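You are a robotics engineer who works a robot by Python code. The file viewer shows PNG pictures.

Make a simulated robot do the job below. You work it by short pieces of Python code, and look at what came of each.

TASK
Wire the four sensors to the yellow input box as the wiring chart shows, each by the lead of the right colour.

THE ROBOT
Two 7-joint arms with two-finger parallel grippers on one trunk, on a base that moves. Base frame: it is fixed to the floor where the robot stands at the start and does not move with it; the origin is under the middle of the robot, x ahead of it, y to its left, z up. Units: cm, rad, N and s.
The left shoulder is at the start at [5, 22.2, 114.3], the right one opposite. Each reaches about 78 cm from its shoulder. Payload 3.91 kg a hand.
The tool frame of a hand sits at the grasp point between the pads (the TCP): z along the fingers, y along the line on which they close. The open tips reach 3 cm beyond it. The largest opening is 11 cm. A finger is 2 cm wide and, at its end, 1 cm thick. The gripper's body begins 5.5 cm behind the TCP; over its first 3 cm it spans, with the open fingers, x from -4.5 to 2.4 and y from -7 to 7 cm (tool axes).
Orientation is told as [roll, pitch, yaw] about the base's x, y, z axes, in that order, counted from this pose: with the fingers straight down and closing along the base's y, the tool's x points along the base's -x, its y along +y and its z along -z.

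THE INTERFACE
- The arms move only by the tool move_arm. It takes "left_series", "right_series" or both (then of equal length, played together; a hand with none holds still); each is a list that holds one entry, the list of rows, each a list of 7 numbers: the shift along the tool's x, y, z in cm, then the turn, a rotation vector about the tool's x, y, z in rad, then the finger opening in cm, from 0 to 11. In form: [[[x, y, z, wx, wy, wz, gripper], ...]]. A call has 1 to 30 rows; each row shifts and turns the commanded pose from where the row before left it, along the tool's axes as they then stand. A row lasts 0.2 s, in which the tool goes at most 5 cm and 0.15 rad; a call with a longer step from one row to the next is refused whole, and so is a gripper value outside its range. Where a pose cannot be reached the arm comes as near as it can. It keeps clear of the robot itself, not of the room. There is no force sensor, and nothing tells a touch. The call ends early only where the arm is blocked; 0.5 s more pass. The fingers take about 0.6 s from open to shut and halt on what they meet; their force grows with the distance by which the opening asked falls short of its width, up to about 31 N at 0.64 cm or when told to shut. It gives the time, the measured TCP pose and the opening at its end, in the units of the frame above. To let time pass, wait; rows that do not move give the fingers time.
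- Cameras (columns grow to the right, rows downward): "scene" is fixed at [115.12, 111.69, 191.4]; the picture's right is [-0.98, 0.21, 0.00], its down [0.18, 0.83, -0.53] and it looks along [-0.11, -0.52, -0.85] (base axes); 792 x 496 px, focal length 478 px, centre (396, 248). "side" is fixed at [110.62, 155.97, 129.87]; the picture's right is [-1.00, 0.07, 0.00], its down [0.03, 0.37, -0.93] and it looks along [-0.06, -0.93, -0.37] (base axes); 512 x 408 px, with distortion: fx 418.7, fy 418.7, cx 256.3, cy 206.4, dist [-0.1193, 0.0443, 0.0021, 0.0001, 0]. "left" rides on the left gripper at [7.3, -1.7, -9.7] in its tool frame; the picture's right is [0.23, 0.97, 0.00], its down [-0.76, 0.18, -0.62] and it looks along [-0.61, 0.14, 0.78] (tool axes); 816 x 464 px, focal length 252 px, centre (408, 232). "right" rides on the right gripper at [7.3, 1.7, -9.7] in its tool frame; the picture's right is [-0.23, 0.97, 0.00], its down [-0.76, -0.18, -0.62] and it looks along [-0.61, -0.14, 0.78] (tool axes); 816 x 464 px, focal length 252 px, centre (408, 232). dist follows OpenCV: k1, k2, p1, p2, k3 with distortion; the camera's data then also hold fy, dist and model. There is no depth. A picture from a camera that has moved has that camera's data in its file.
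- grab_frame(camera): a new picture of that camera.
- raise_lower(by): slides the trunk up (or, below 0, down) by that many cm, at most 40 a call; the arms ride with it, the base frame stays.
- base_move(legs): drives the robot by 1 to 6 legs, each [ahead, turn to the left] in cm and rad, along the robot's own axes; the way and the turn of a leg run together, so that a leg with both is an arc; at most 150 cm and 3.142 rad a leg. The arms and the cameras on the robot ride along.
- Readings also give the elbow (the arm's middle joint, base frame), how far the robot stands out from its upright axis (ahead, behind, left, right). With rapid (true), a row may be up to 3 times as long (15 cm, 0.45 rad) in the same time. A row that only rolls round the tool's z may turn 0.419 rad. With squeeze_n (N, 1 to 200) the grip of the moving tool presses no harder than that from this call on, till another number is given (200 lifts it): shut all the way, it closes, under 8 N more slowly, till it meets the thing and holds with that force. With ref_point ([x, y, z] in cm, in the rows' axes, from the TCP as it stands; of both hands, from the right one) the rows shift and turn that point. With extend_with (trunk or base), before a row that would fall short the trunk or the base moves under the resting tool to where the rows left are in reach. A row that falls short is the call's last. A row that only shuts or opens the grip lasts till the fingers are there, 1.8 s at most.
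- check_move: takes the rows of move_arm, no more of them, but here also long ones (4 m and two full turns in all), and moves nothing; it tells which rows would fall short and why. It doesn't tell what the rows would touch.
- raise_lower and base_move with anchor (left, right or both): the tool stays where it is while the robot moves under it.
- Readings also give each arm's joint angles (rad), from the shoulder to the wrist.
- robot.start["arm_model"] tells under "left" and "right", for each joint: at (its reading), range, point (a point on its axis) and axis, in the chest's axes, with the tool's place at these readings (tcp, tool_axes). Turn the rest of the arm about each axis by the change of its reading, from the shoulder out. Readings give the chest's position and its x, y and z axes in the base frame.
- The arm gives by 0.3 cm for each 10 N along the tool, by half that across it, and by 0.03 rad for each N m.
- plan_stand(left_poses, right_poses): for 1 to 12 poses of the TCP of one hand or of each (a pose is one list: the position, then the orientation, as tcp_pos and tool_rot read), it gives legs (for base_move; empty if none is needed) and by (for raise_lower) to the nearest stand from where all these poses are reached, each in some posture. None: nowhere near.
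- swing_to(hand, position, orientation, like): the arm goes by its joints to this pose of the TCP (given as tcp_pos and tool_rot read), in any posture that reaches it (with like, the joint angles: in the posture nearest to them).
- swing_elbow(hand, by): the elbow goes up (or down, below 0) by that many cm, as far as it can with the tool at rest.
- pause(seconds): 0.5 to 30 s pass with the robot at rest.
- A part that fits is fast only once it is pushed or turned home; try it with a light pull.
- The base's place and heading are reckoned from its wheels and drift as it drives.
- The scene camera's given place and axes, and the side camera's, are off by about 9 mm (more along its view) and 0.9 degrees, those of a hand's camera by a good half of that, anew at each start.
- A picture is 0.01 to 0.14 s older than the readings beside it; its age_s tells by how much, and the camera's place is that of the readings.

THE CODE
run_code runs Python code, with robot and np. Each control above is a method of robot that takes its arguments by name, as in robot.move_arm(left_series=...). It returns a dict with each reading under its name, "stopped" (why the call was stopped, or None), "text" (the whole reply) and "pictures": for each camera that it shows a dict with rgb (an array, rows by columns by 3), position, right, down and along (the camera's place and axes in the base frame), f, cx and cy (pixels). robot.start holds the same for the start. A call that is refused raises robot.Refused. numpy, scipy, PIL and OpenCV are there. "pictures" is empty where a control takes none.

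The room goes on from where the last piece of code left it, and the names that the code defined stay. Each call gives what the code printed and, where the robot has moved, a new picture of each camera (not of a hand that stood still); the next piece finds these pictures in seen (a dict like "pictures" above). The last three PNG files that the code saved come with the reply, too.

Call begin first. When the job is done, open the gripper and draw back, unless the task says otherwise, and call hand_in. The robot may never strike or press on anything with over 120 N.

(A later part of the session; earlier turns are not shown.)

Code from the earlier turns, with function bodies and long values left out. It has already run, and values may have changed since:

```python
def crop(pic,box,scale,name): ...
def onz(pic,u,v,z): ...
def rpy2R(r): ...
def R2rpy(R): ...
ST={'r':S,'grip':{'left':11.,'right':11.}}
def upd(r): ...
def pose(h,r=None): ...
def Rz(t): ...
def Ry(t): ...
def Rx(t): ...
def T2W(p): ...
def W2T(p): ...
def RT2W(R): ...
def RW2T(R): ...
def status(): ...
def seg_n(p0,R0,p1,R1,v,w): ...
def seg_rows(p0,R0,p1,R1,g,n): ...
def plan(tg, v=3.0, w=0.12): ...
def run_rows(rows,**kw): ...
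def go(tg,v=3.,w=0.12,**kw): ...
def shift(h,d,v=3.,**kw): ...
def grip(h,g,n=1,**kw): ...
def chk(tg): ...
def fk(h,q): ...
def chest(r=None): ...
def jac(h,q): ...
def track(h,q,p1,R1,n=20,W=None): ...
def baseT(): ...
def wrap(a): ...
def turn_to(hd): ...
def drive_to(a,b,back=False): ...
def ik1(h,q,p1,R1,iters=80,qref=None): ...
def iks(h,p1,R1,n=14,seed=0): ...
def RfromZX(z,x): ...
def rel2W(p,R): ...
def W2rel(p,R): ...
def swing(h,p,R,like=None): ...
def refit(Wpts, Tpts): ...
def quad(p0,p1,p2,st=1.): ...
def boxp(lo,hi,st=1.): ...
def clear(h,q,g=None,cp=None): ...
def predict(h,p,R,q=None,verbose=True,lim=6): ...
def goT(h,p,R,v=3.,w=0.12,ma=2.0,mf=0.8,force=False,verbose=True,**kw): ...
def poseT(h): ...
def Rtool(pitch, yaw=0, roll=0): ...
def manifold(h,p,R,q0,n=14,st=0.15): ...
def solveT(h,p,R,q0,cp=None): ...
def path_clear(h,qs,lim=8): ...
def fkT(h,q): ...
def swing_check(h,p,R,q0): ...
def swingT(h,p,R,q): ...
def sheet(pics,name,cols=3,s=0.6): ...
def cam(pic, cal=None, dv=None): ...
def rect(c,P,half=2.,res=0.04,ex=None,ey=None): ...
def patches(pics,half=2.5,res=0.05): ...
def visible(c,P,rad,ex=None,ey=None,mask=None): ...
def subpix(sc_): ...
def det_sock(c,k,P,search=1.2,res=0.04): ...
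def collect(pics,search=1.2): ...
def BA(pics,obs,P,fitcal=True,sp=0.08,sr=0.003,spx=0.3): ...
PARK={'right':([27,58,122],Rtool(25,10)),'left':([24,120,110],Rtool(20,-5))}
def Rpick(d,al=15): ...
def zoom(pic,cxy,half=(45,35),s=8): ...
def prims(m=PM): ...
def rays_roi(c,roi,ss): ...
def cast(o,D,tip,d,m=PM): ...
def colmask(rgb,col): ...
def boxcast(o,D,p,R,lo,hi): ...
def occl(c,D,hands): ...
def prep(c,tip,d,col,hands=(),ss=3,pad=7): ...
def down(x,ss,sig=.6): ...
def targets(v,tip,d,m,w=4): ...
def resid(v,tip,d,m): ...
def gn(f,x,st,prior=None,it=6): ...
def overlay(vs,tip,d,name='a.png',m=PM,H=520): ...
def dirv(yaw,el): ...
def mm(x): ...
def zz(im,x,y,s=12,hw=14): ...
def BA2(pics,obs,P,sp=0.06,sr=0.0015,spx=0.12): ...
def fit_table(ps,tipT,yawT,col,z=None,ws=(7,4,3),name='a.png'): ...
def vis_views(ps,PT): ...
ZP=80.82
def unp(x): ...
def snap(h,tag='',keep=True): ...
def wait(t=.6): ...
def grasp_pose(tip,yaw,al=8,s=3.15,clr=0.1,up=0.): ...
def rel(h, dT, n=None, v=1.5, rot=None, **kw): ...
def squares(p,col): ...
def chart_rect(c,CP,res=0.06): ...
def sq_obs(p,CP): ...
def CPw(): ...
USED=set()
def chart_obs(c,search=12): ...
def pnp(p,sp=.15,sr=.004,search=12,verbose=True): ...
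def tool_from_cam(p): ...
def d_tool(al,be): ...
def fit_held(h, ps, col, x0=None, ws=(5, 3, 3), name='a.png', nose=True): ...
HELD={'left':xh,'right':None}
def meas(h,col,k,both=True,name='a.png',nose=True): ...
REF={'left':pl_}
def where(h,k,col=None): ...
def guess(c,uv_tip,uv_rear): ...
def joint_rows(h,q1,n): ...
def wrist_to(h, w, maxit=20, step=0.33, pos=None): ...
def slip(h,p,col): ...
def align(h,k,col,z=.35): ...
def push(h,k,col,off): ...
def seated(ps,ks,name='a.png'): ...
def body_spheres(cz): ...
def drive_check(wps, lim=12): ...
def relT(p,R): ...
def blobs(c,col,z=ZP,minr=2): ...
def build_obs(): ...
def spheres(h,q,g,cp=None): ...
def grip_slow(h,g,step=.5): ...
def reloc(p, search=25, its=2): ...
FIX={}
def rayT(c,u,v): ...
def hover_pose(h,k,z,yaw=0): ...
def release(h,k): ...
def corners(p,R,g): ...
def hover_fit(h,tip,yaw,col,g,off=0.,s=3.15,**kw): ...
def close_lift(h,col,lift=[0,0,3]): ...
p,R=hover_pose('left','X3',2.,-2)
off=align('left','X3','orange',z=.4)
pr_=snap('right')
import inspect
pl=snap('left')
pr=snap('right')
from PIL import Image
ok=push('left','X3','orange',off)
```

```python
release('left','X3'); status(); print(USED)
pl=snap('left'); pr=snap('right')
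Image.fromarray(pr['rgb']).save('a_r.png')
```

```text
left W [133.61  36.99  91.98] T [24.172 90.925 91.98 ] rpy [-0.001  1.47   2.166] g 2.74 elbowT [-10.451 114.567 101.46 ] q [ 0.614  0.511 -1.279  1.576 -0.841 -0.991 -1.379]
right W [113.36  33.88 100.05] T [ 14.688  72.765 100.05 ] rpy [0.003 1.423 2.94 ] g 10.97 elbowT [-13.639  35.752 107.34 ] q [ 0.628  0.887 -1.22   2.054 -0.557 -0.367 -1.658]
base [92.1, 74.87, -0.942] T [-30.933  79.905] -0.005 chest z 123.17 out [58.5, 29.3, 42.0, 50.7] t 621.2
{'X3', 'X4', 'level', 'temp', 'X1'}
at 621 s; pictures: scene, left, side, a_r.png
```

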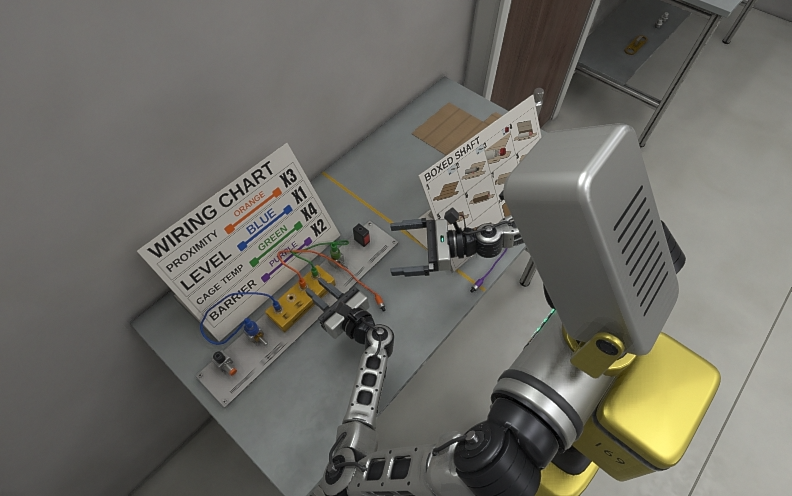

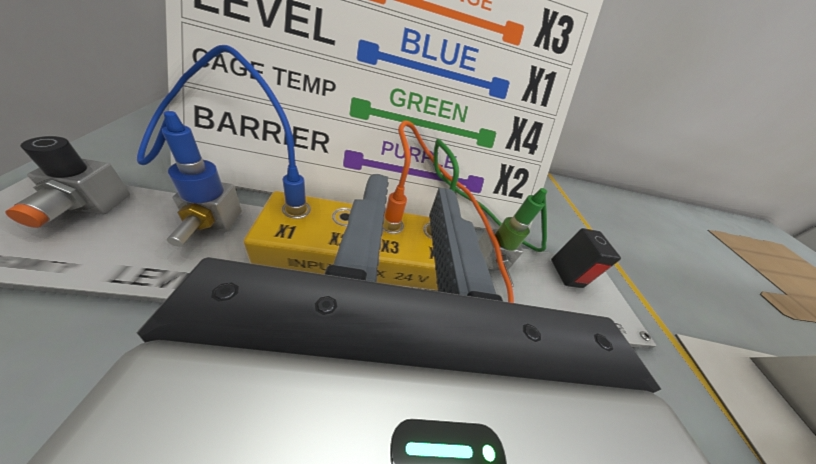

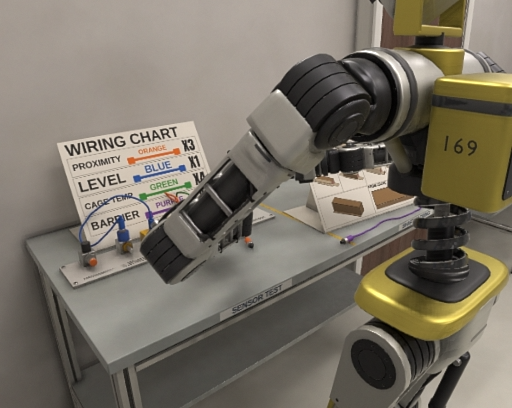

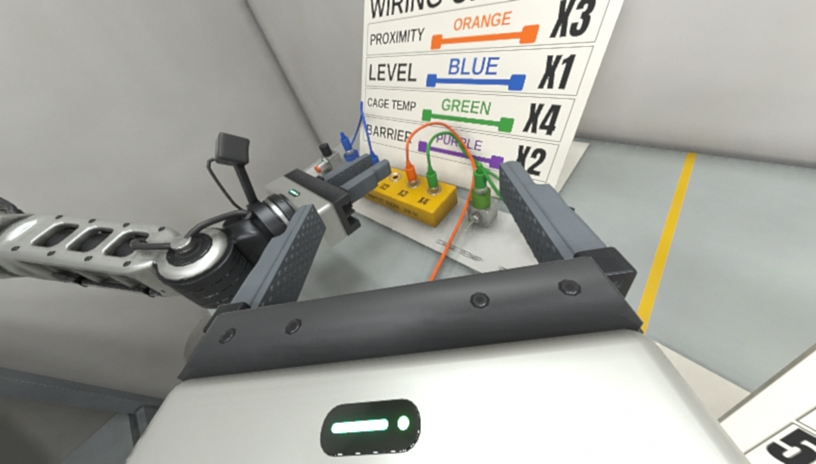

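```python
goT('right',[14,64,121],Rtool(20,30)); goT('right',*PARK['right'])
goT('left',[20,90,100],Rtool(25,0))
status()
c=cam(snap('scene')) if False else None
print(FIX['scene'].keys() if hasattr(FIX['scene'],'keys') else type(FIX['scene']))
ps=snap('scene'); crop(ps,(260,220,420,330),6,'a.png')
```

```text
right pred q [ 1.561  1.249 -1.371  2.39   0.811 -0.78  -2.173] err 0.0 {'sign/body': 5.6}
right pred q [ 1.651  1.198 -1.325  2.18   0.813 -1.196 -2.06 ] err 0.0 {}
left pred q [ 0.747  0.576 -1.183  2.011 -0.164 -1.349 -1.861] err 0.0 {}
left W [130.29  39.79 100.12] T [ 19.95   89.908 100.12 ] rpy [0.018 1.131 2.222] g 2.74 elbowT [ -8.    116.551 104.68 ] q [ 0.744  0.574 -1.171  2.016 -0.157 -1.353 -1.866]
right W [100.67  17.8  123.84] T [ 20.131  53.018 123.84 ] rpy [0.009 1.138 2.213] g 10.97 elbowT [-13.395  30.36  124.43 ] q [ 1.628  1.192 -1.302  2.176  0.806 -1.201 -2.068]
base [92.1, 74.88, -0.942] T [-30.941  79.911] -0.005 chest z 123.17 out [54.5, 29.3, 43.6, 55.7] t 626.0
dict_keys(['position', 'right', 'down', 'along', 'f', 'cx', 'cy', 'age_s', 'rgb'])
at 626 s; pictures: scene, right, left, side, a.png
```

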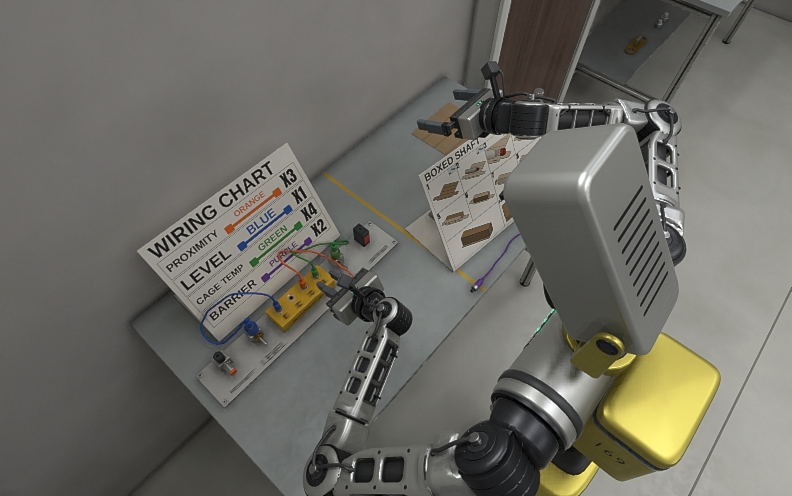

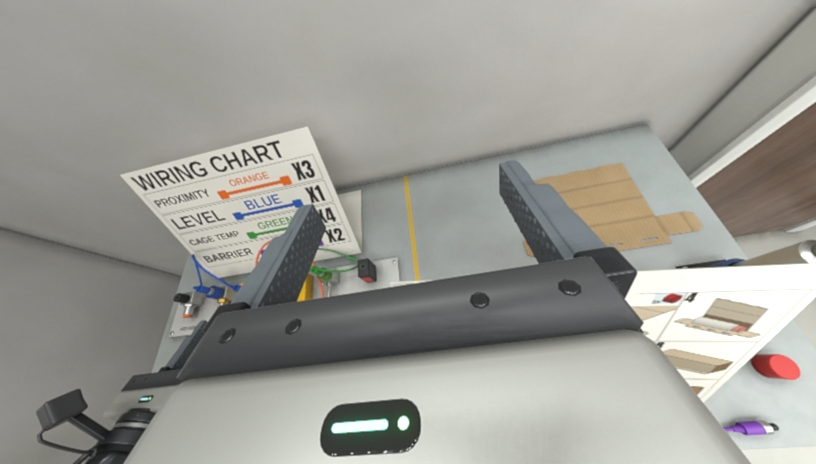

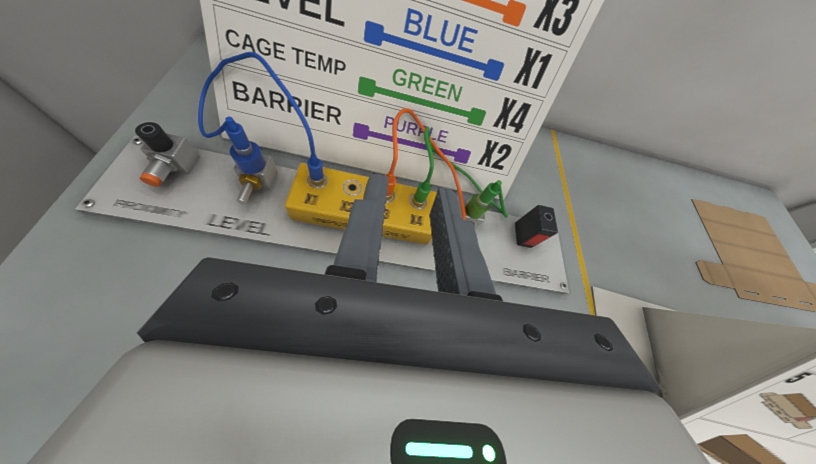

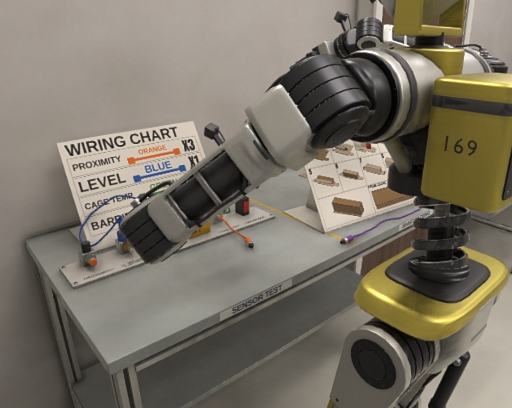

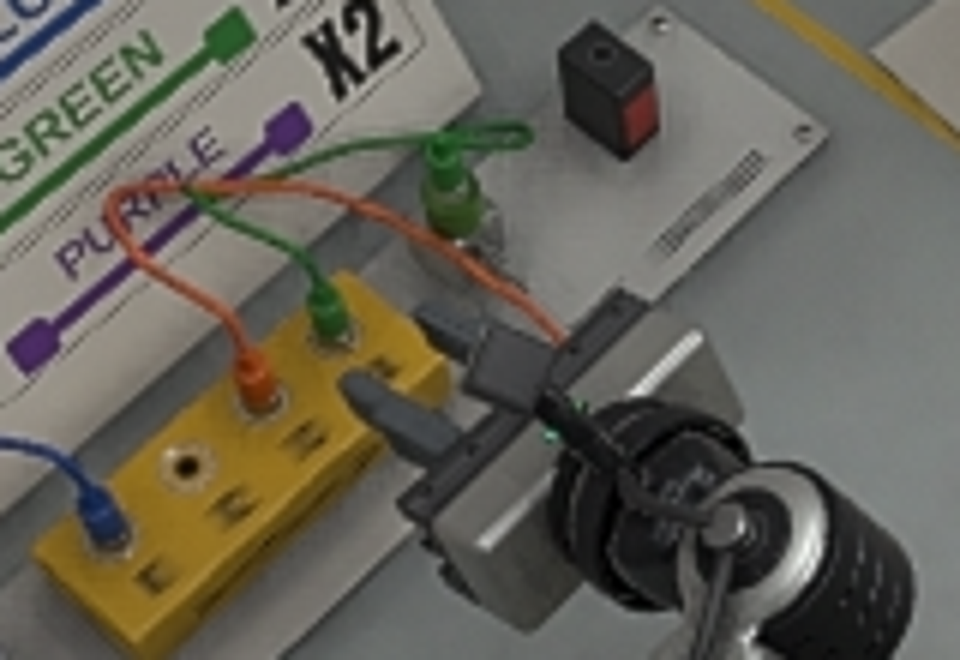

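```python
try:
    print(guess(FIX['scene'],(384,309),(376,294)))
except Exception as e: print('err',e)
try:
    print(onz(FIX['scene'],(384,309),ZP), onz(FIX['scene'],(376,294),ZP))
except Exception as e: print('err',e)
print(np.round(Rpick([-1,0],8),2)); print(np.round(Rtool(82,0),2))
print(grasp_pose(np.array([13,81,ZP]),np.pi))
```

```text
(array([-81.732,  20.66 ,  80.82 ]), np.float64(-2.5880727184957926))
err onz() missing 1 required positional argument: 'z'
[[ 0.99  0.   -0.14]
 [ 0.   -1.    0.  ]
 [-0.14 -0.   -0.99]]
[[ 0.99  0.    0.14]
 [ 0.   -1.    0.  ]
 [ 0.14  0.   -0.99]]
(array([16.46 , 81.   , 83.024]), array([[ 0.99 , -0.   , -0.139],
       [-0.   , -1.   ,  0.   ],
       [-0.139,  0.   , -0.99 ]]))
at 626 s; pictures: none, as the robot has not moved
```

```python
print(onz(FIX['scene'],384,309,ZP), onz(FIX['scene'],376,294,ZP))
```

```text
[14.278 80.725 80.82 ] [18.678 78.95  80.82 ]
at 626 s; pictures: none, as the robot has not moved
```

```python
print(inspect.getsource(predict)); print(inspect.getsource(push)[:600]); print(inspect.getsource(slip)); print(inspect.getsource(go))
tip=np.array([14.3,80.7,ZP]); yaw=np.arctan2(1.78,-4.4)
for up in (8,0):
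    p,R=grasp_pose(tip,yaw,up=up); q,e,b=predict('left',T2W(p),RT2W(R))
print([j['range'] for j in robot.start['arm_model']['left']['joints']] if 'joints' in robot.start['arm_model']['left'] else robot.start['arm_model']['left'])
```

```text
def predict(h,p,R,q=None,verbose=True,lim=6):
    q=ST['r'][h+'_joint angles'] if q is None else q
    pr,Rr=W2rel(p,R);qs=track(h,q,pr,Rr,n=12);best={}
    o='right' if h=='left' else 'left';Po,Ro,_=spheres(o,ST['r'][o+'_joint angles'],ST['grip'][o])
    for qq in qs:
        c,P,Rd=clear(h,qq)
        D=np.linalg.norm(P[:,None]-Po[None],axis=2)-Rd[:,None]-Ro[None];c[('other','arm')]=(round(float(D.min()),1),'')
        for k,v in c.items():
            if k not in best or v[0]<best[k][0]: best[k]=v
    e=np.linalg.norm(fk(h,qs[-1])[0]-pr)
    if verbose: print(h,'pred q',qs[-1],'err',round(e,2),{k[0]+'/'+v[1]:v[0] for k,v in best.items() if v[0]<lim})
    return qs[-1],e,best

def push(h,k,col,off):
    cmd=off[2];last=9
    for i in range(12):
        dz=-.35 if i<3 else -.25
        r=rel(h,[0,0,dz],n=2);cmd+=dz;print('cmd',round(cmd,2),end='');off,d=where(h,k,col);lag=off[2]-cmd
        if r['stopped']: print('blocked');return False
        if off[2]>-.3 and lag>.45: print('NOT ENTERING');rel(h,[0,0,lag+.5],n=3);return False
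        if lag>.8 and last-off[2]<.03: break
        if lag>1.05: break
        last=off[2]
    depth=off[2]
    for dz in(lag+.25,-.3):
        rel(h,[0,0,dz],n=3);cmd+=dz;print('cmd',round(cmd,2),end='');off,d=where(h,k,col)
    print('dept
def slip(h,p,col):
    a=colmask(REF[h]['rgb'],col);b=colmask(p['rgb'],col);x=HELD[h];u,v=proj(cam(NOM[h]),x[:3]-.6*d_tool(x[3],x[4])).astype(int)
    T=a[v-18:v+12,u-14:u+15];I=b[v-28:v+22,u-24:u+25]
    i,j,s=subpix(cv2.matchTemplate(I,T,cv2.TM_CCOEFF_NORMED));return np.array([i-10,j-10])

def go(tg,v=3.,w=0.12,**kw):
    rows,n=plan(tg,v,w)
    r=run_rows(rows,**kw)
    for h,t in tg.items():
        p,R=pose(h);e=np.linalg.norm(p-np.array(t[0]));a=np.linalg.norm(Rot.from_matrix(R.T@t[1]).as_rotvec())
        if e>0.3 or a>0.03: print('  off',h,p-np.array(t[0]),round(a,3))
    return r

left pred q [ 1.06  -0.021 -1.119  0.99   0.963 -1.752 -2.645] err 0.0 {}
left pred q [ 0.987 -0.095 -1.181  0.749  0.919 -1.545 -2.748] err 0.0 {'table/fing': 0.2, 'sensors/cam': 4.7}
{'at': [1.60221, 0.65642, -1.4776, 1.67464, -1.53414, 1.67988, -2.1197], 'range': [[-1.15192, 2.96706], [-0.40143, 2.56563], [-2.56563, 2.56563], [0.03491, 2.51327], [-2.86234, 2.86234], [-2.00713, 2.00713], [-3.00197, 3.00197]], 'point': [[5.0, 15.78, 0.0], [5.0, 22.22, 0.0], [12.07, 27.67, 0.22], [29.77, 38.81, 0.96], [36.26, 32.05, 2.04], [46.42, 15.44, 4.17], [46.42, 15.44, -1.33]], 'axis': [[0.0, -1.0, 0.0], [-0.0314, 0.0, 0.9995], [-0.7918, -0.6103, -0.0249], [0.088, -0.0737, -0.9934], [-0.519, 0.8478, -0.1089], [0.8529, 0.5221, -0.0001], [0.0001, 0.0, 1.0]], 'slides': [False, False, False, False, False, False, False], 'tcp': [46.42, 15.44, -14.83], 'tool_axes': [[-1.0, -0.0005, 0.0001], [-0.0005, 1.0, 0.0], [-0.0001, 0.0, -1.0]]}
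at 626 s; pictures: none, as the robot has not moved
```

```python
ST['grip']['left']=4.0
p,R=grasp_pose(tip,yaw,up=7)
goT('left',[17,84,98],Rtool(60,-10)); goT('left',p,R); wait(.5)
pic=snap('left'); 
tip,yaw,el,e=fit_table([pic],tip,yaw,'orange',z=ZP); print(tip,np.degrees(yaw),el,e); status()
```

```text
left pred q [ 0.902  0.372 -1.085  1.848  0.553 -1.611 -2.173] err 0.0 {}
left pred q [ 1.051 -0.026 -1.13   0.968  0.959 -1.728 -2.655] err 0.0 {}
  off left [ 0.382 -0.008 -0.144] 0.008
[13.619 81.052 80.82 ] 156.17627756291753 -5.156632834332558e-06 0.095107867477244
left W [120.76  35.5   89.9 ] T [17.764 79.688 89.9  ] rpy [-0.007 -0.139  1.821] g 4.02 elbowT [  0.371  99.554 109.1  ] q [ 1.054 -0.023 -1.14   0.963  0.96  -1.721 -2.66 ]
right W [100.67  17.82 123.87] T [ 20.115  53.03  123.87 ] rpy [0.009 1.138 2.213] g 10.97 elbowT [-13.221  30.444 124.42 ] q [ 1.628  1.192 -1.302  2.176  0.806 -1.203 -2.066]
base [92.1, 74.88, -0.942] T [-30.941  79.911] -0.005 chest z 123.17 out [60.0, 29.3, 29.3, 55.7] t 629.9
at 630 s; pictures: scene, left, side, a.png
```

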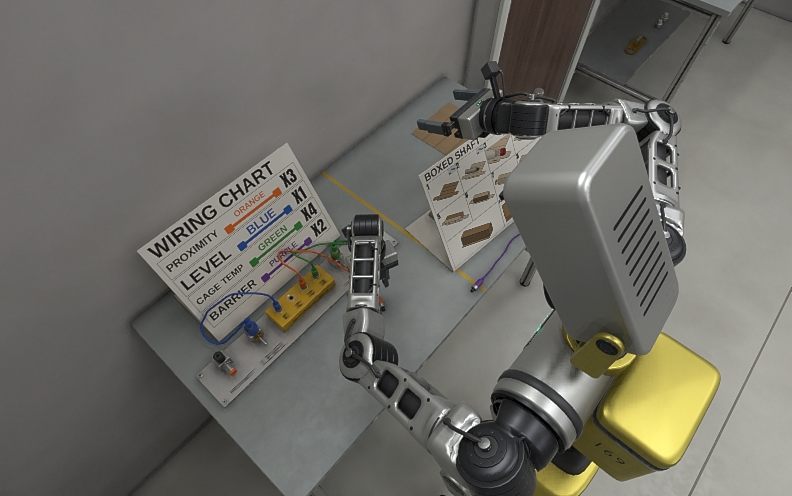

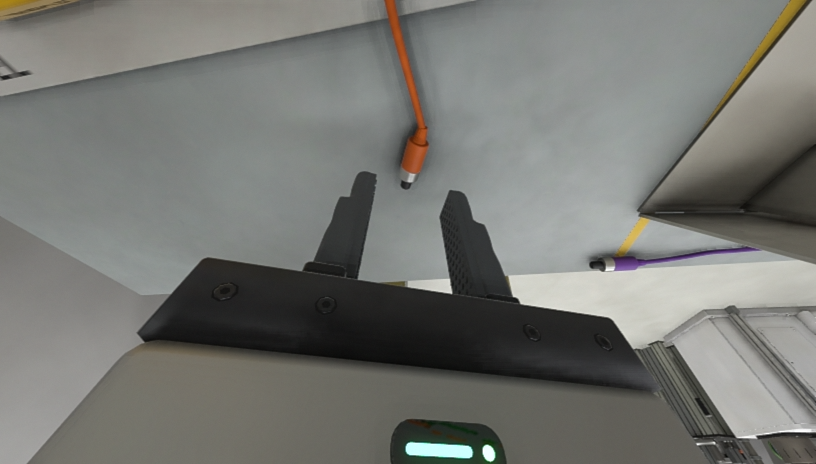

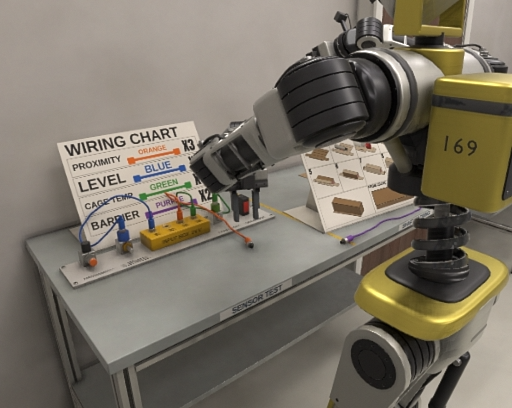

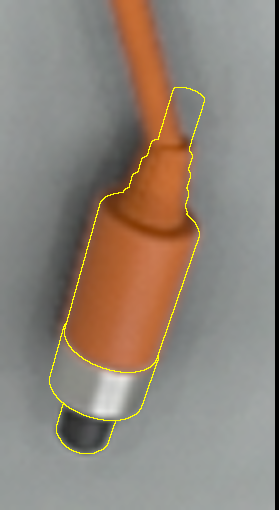

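```python
dp,rot,R=hover_fit('left',tip,yaw,'orange',g=4.0)
```

```text
left pred q [ 0.991 -0.034 -1.176  0.906  0.932 -1.627 -2.709] err 0.0 {'table/fing': 2.6}
  off left [-0.053 -0.13  -0.274] 0.006
plug [13.677 80.912 80.82 ] 2.7278411885002116 0.100586032234051 to go [ 0.025  0.041 -2.21 ] turn [0.002 0.005 0.001]
at 632 s; pictures: scene, left, side, a.png
```

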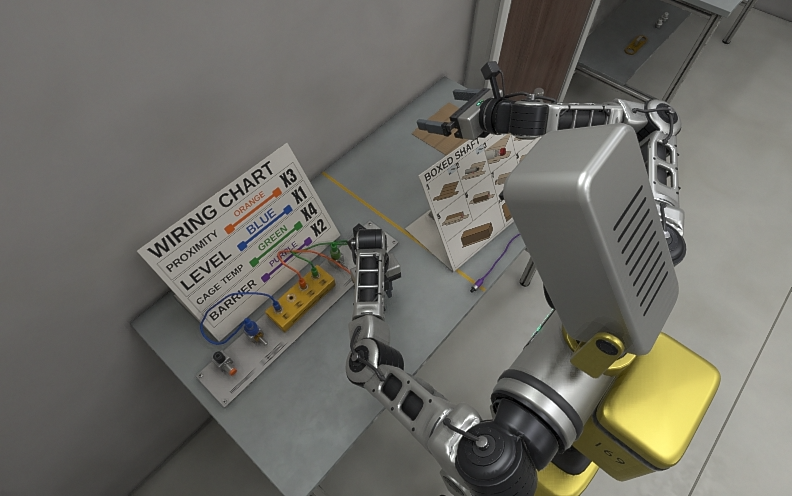

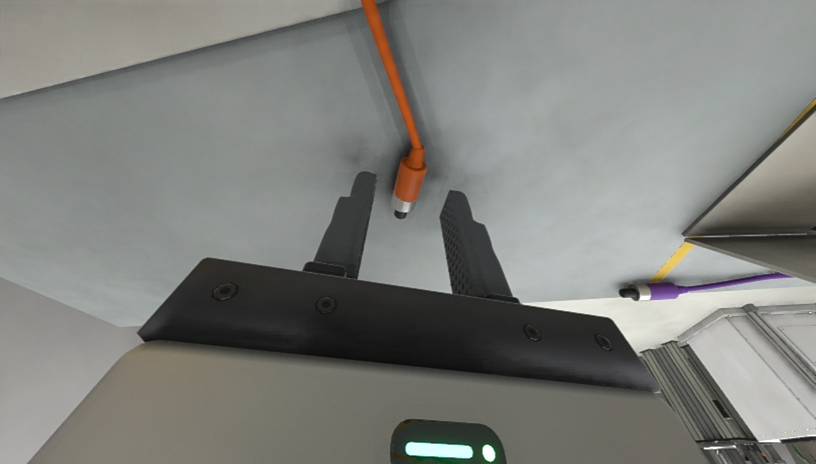

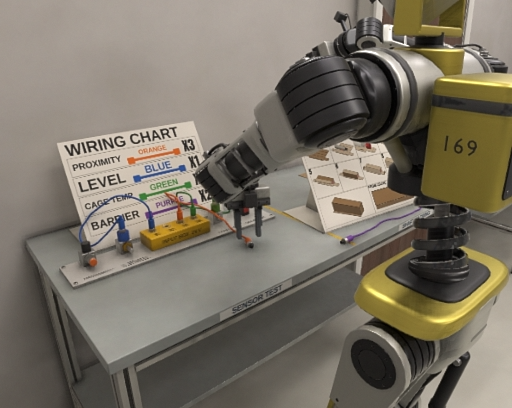

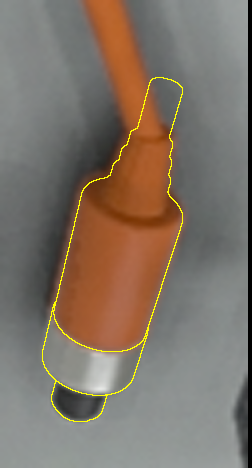

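```python
rel('left',dp,v=.7,rot=rot); print(poseT('left')[0])
close_lift('left','orange'); status()
```

```text
[16.587 79.522 83.06 ]
[16.605 79.546 83.06 ] 1.44
[16.715 79.391 85.89 ] 1.44
held [ 0.433 -0.049  1.856  0.168 -0.   ] e 0.109 tipT [14.046 80.603 83.868] dT [-0.915  0.402 -0.025] tcpT [16.76  79.361 85.846]
left W [119.9   36.17  85.89] T [16.715 79.391 85.89 ] rpy [ 0.003 -0.143  1.79 ] g 1.44 elbowT [ -0.8    98.789 107.53 ] q [ 0.995 -0.04  -1.164  0.911  0.93  -1.644 -2.702]
right W [100.71  17.8  123.96] T [ 20.155  53.05  123.96 ] rpy [0.009 1.138 2.213] g 10.97 elbowT [-13.221  30.444 124.42 ] q [ 1.628  1.19  -1.302  2.176  0.806 -1.203 -2.066]
base [92.1, 74.88, -0.942] T [-30.941  79.911] -0.005 chest z 123.17 out [59.2, 29.3, 29.3, 55.7] t 634.4
at 634 s; pictures: scene, left, side, b.png, a.png
```

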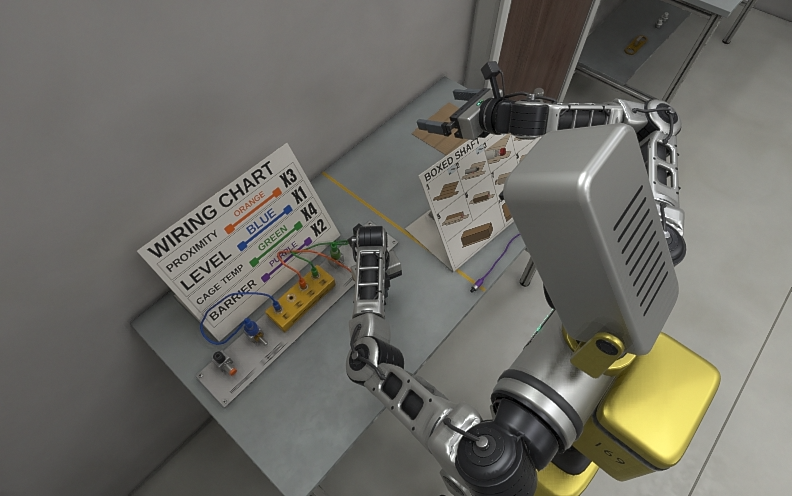

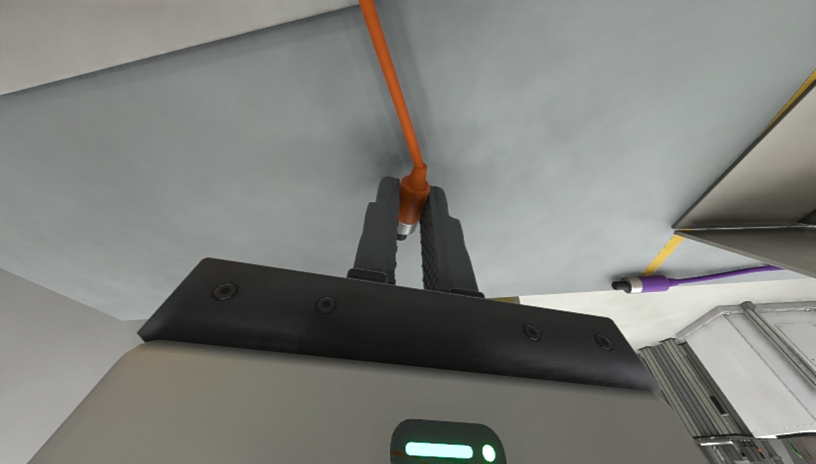

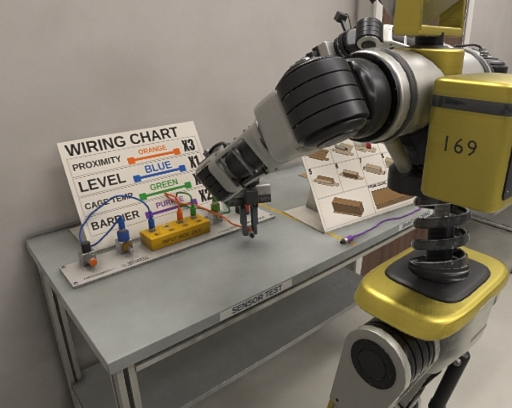

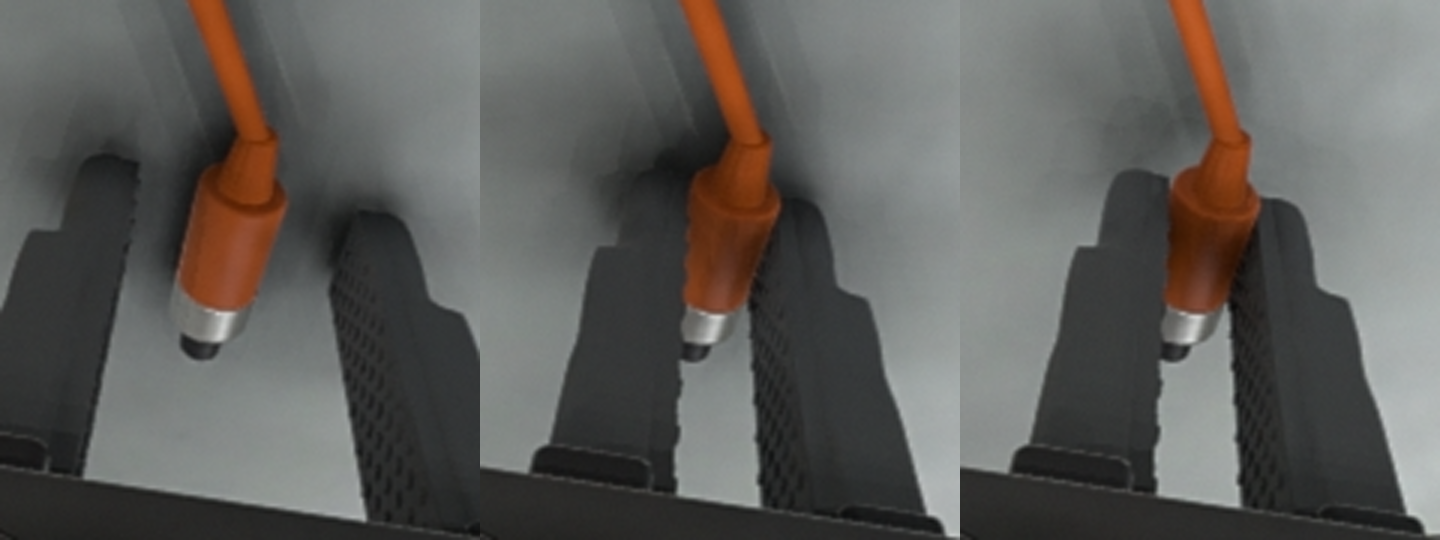

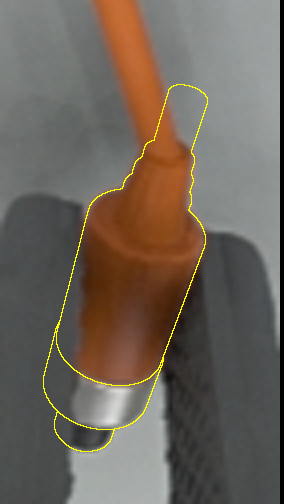

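```python
goT('left',[17,82,97],Rtool(85,-20),v=2.5)
goT('left',[18,87,105],Rtool(55,-10),v=2.5)
goT('left',[18,95,104],Rtool(25,0),v=2.5)
status(); ps=snap('scene'); crop(ps,(170,200,410,390),4,'a.png')
```

```text
left pred q [ 1.039  0.191 -1.06   1.453  0.925 -1.783 -2.464] err 0.0 {'table/fing': 4.0}
left pred q [ 0.996  0.457 -0.996  1.96   0.632 -1.675 -2.2  ] err 0.0 {}
  off left [-0.312  0.07   0.14 ] 0.007
left pred q [ 0.738  0.764 -1.08   2.208 -0.041 -1.368 -1.909] err 0.0 {}
left W [133.5   44.3  103.93] T [ 18.216  95.165 103.93 ] rpy [0.001 1.132 2.2  ] g 1.44 elbowT [-10.034 121.62  107.11 ] q [ 0.744  0.771 -1.084  2.203 -0.033 -1.356 -1.906]
right W [100.7   17.79 123.95] T [ 20.157  53.036 123.95 ] rpy [0.009 1.138 2.213] g 10.97 elbowT [-13.221  30.444 124.42 ] q [ 1.628  1.192 -1.302  2.176  0.806 -1.203 -2.066]
base [92.1, 74.88, -0.942] T [-30.941  79.911] -0.005 chest z 123.17 out [54.5, 29.3, 48.6, 55.7] t 639.0
at 639 s; pictures: scene, left, side, a.png
```

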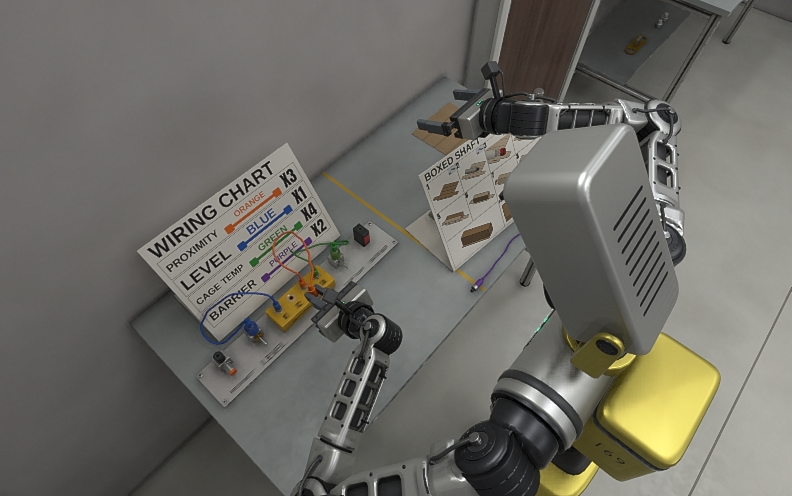

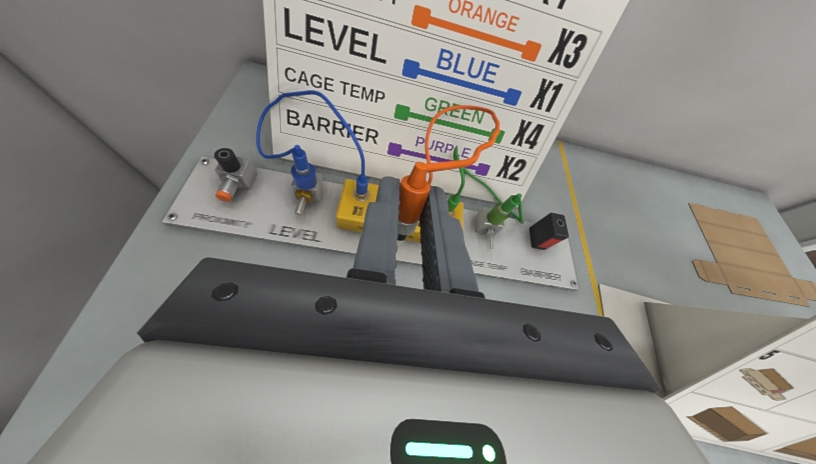

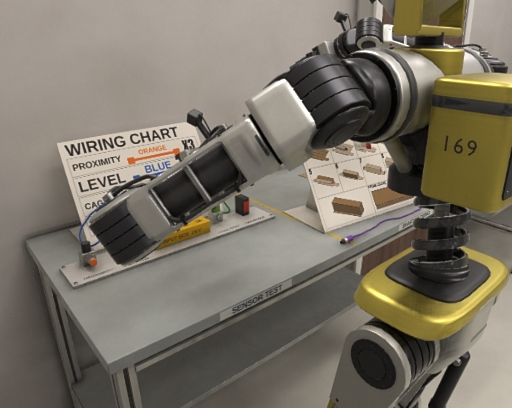

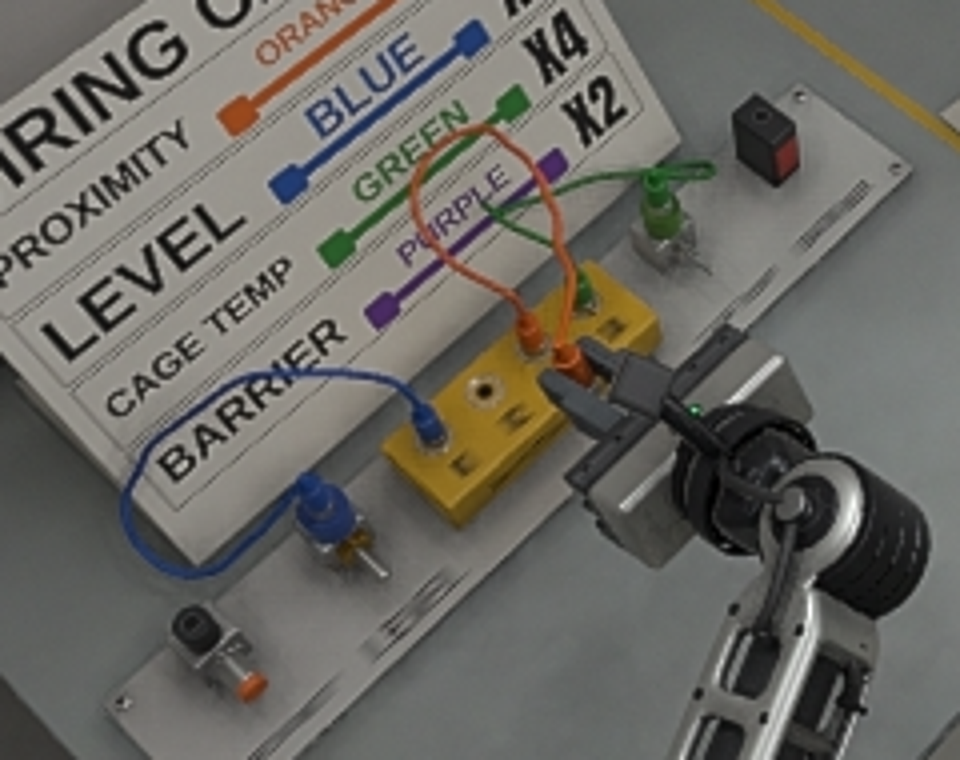

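```python
for yw in (0,8,15):
    p,R=hover_pose('left','prox',-1,yw); predict('left',T2W(p),RT2W(R))
goT('left',[24,92,102],Rtool(9,0),v=2)
goT('right',[14,64,121],Rtool(20,30)); goT('right',[16,73,101],Rtool(8,42))
wait(.6)
pl=snap('left'); pr=snap('right'); pnp(pl); pnp(pr)
x,tp,dT=fit_held('left',[pl,pr],'orange',HELD['left'])
status()
```

```text
left pred q [ 0.422  0.656 -0.617  1.125 -1.465 -0.208 -0.828] err 0.0 {'table/body': 5.0, 'sensors/fing': 0.3, 'sensors/body': 3.0}
left pred q [ 0.528  0.706 -0.888  1.165 -1.016 -0.483 -1.073] err 0.0 {'table/body': 5.0, 'sensors/fing': 0.3, 'sensors/body': 2.9}
left pred q [ 0.578  0.681 -0.976  1.172 -0.861 -0.658 -1.159] err 0.0 {'table/body': 5.0, 'sensors/fing': 0.4, 'sensors/body': 2.8}
left pred q [ 0.706  0.598 -1.156  1.888 -0.487 -1.134 -1.725] err 0.0 {}
right pred q [ 1.521  1.246 -1.328  2.39   0.816 -0.79  -2.186] err 0.0 {}
  off right [ 0.171  0.166 -0.22 ] 0.002
right pred q [ 0.671  0.872 -1.216  2.033 -0.48  -0.353 -1.704] err 0.0 {'sign/body': 5.0}
  off right [-0.116 -0.201  0.24 ] 0.002
left pnp 30 2 med px 0.03 sock px [0.013 0.008] dvT [ 0.147  0.038 -0.041] [-0.001 -0.001  0.003]
right pnp 22 0 med px 0.06 sock px [] dvT [ 0.148  0.157 -0.012] [-0.001  0.     0.002]
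held [ 0.319  0.009  2.175  0.125 -0.017] e 0.233 tipT [26.416 92.012 98.866] dT [-0.03   0.016 -0.999] tcpT [ 24.314  91.947 102.035]
left W [134.38  37.58 101.97] T [ 24.153  91.895 101.97 ] rpy [0.002 1.414 2.213] g 1.44 elbowT [ -8.693 116.638 103.98 ] q [ 0.705  0.59  -1.145  1.887 -0.482 -1.141 -1.738]
right W [114.23  32.78 101.25] T [ 16.089  72.815 101.25 ] rpy [-0.01   1.431  2.926] g 10.97 elbowT [-12.746  35.431 107.56 ] q [ 0.705  0.881 -1.243  2.037 -0.482 -0.361 -1.679]
base [92.1, 74.88, -0.942] T [-30.941  79.911] -0.005 chest z 122.89 out [58.4, 29.3, 44.0, 50.6] t 645.3
at 645 s; pictures: scene, right, left, side, a.png
```

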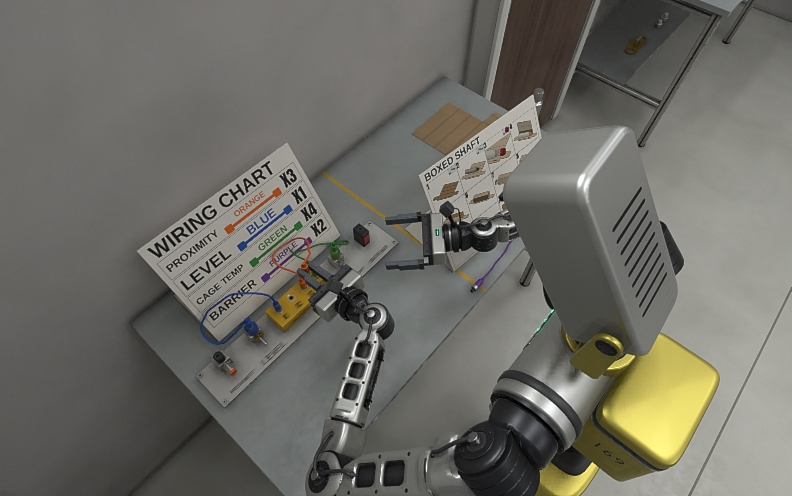

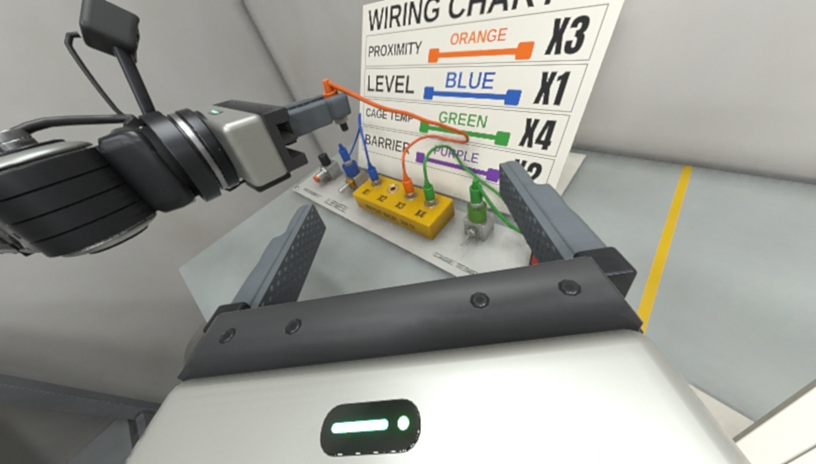

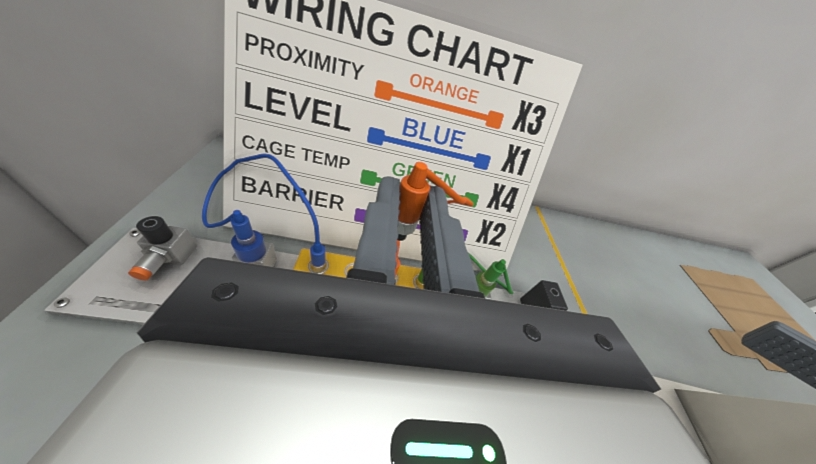

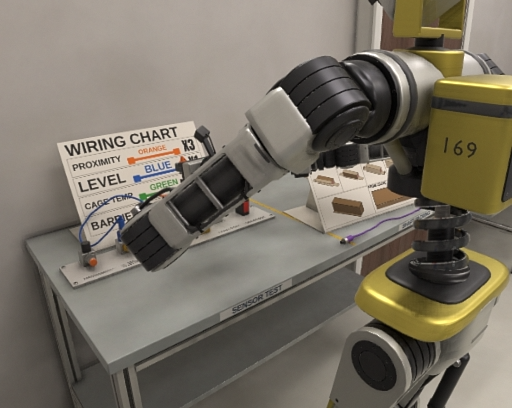

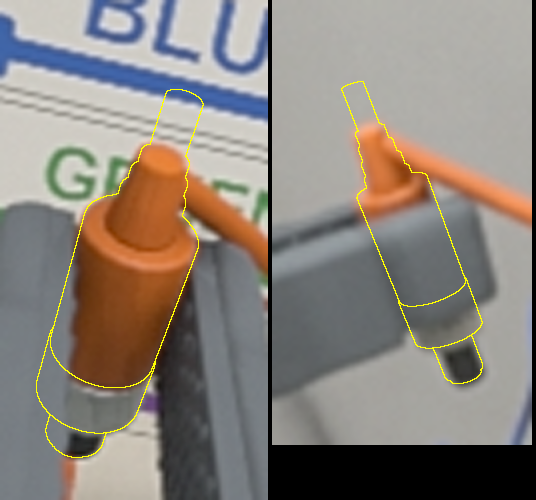

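```python
x1=fit_held('left',[pl,pr],'orange',x,ws=(3,3,2),name='b.png')[0]
goT('left',[24,88.5,103.5],Rtool(9,0),v=2); wait(.6)
pl=snap('left'); pr=snap('right'); pnp(pl); pnp(pr)
x2,tp,dT=fit_held('left',[pl,pr],'orange',x1,ws=(4,3,3,2))
```

```text
held [ 0.31   0.007  2.185  0.123 -0.018] e 0.211 tipT [26.417 92.019 98.856] dT [-0.033  0.018 -0.999] tcpT [ 24.314  91.947 102.035]
left pred q [ 0.74   0.501 -1.157  1.882 -0.467 -1.208 -1.792] err 0.0 {'other/': 3.9}
left pnp 31 2 med px 0.03 sock px [0.025 0.033] dvT [0.067 0.045 0.019] [-0.001 -0.     0.003]
right pnp 18 0 med px 0.06 sock px [] dvT [ 0.147  0.161 -0.017] [-0.001 -0.     0.001]
held [ 0.32   0.008  2.175  0.114 -0.016] e 0.218 tipT [ 26.161  88.763 100.47 ] dT [-0.041  0.015 -0.999] tcpT [ 24.092  88.721 103.637]
at 647 s; pictures: scene, left, side, b.png, a.png
```

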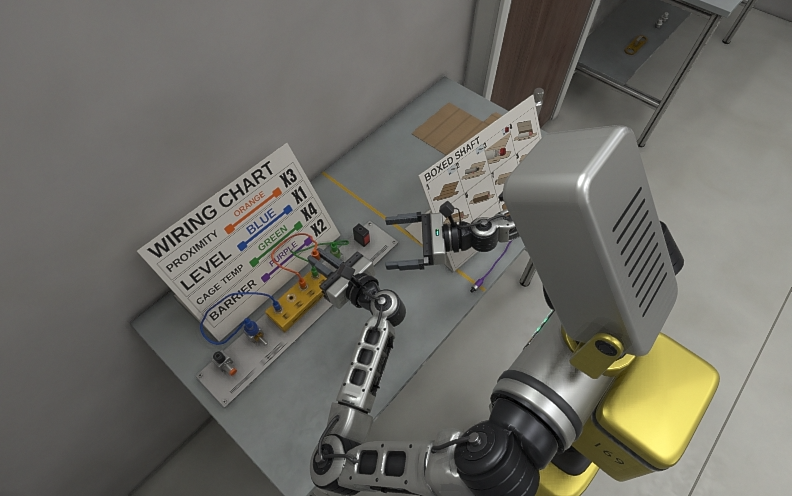

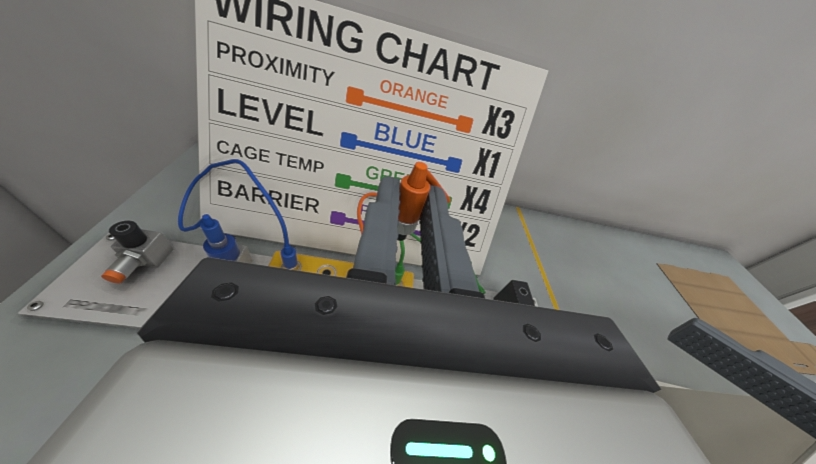

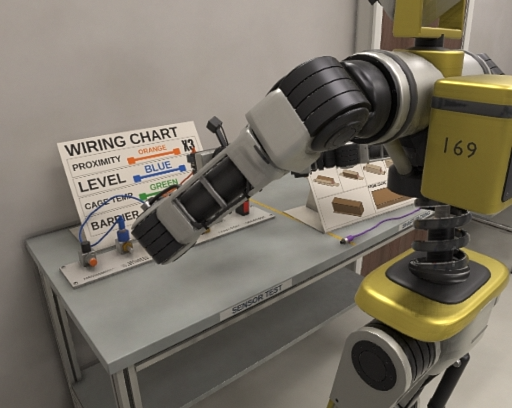

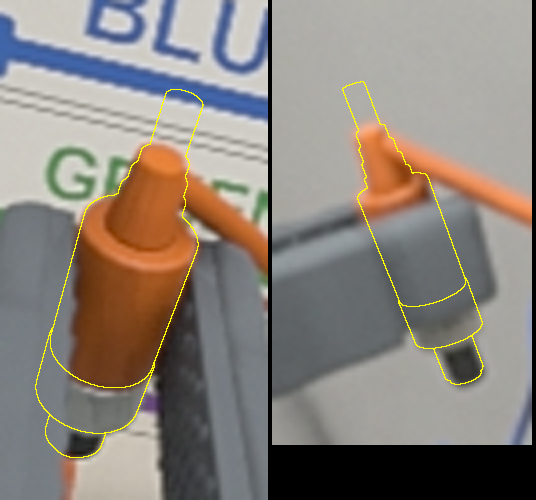

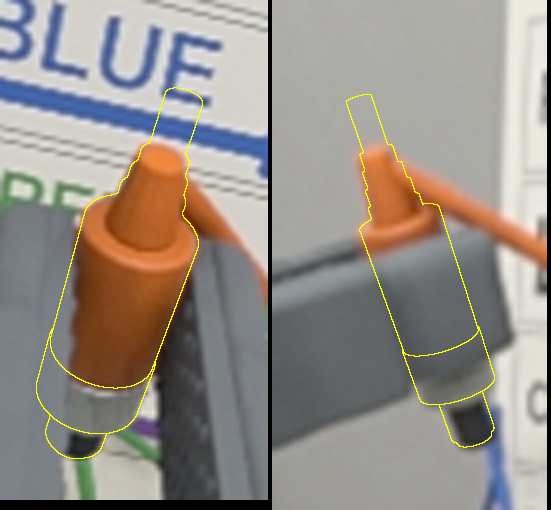

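```python
HELD['left']=(x1+x2)/2; REF['left']=pl
goT('left',[25,92,110],Rtool(9,0),v=2)
goT('left',[28,99,116],Rtool(9,0),v=2)
p1=snap('right')
goT('left',[30,109,111],Rtool(9,5),v=2)
p2=snap('right')
sheet([p1,p2],'a.png',1,1.); status()
```

```text
left pred q [ 0.842  0.606 -1.063  1.994 -0.259 -1.228 -1.906] err 0.0 {'other/': 4.3}
left pred q [ 0.959  0.78  -0.948  1.974  0.012 -1.098 -2.004] err 0.0 {}
left pred q [ 0.824  0.945 -0.901  1.832 -0.065 -0.853 -1.883] err 0.0 {}
left W [151.72  43.11 110.89] T [ 29.964 109.143 110.89 ] rpy [0.006 1.417 2.303] g 1.44 elbowT [-11.505 125.021 110.58 ] q [ 0.827  0.941 -0.904  1.831 -0.072 -0.86  -1.878]
right W [114.23  32.78 101.25] T [ 16.089  72.815 101.25 ] rpy [-0.012  1.431  2.924] g 10.97 elbowT [-12.746  35.431 107.56 ] q [ 0.705  0.881 -1.244  2.037 -0.482 -0.363 -1.679]
base [92.1, 74.87, -0.942] T [-30.933  79.905] -0.005 chest z 122.89 out [64.3, 29.3, 52.7, 50.6] t 652.0
at 652 s; pictures: scene, left, side, a.png
```

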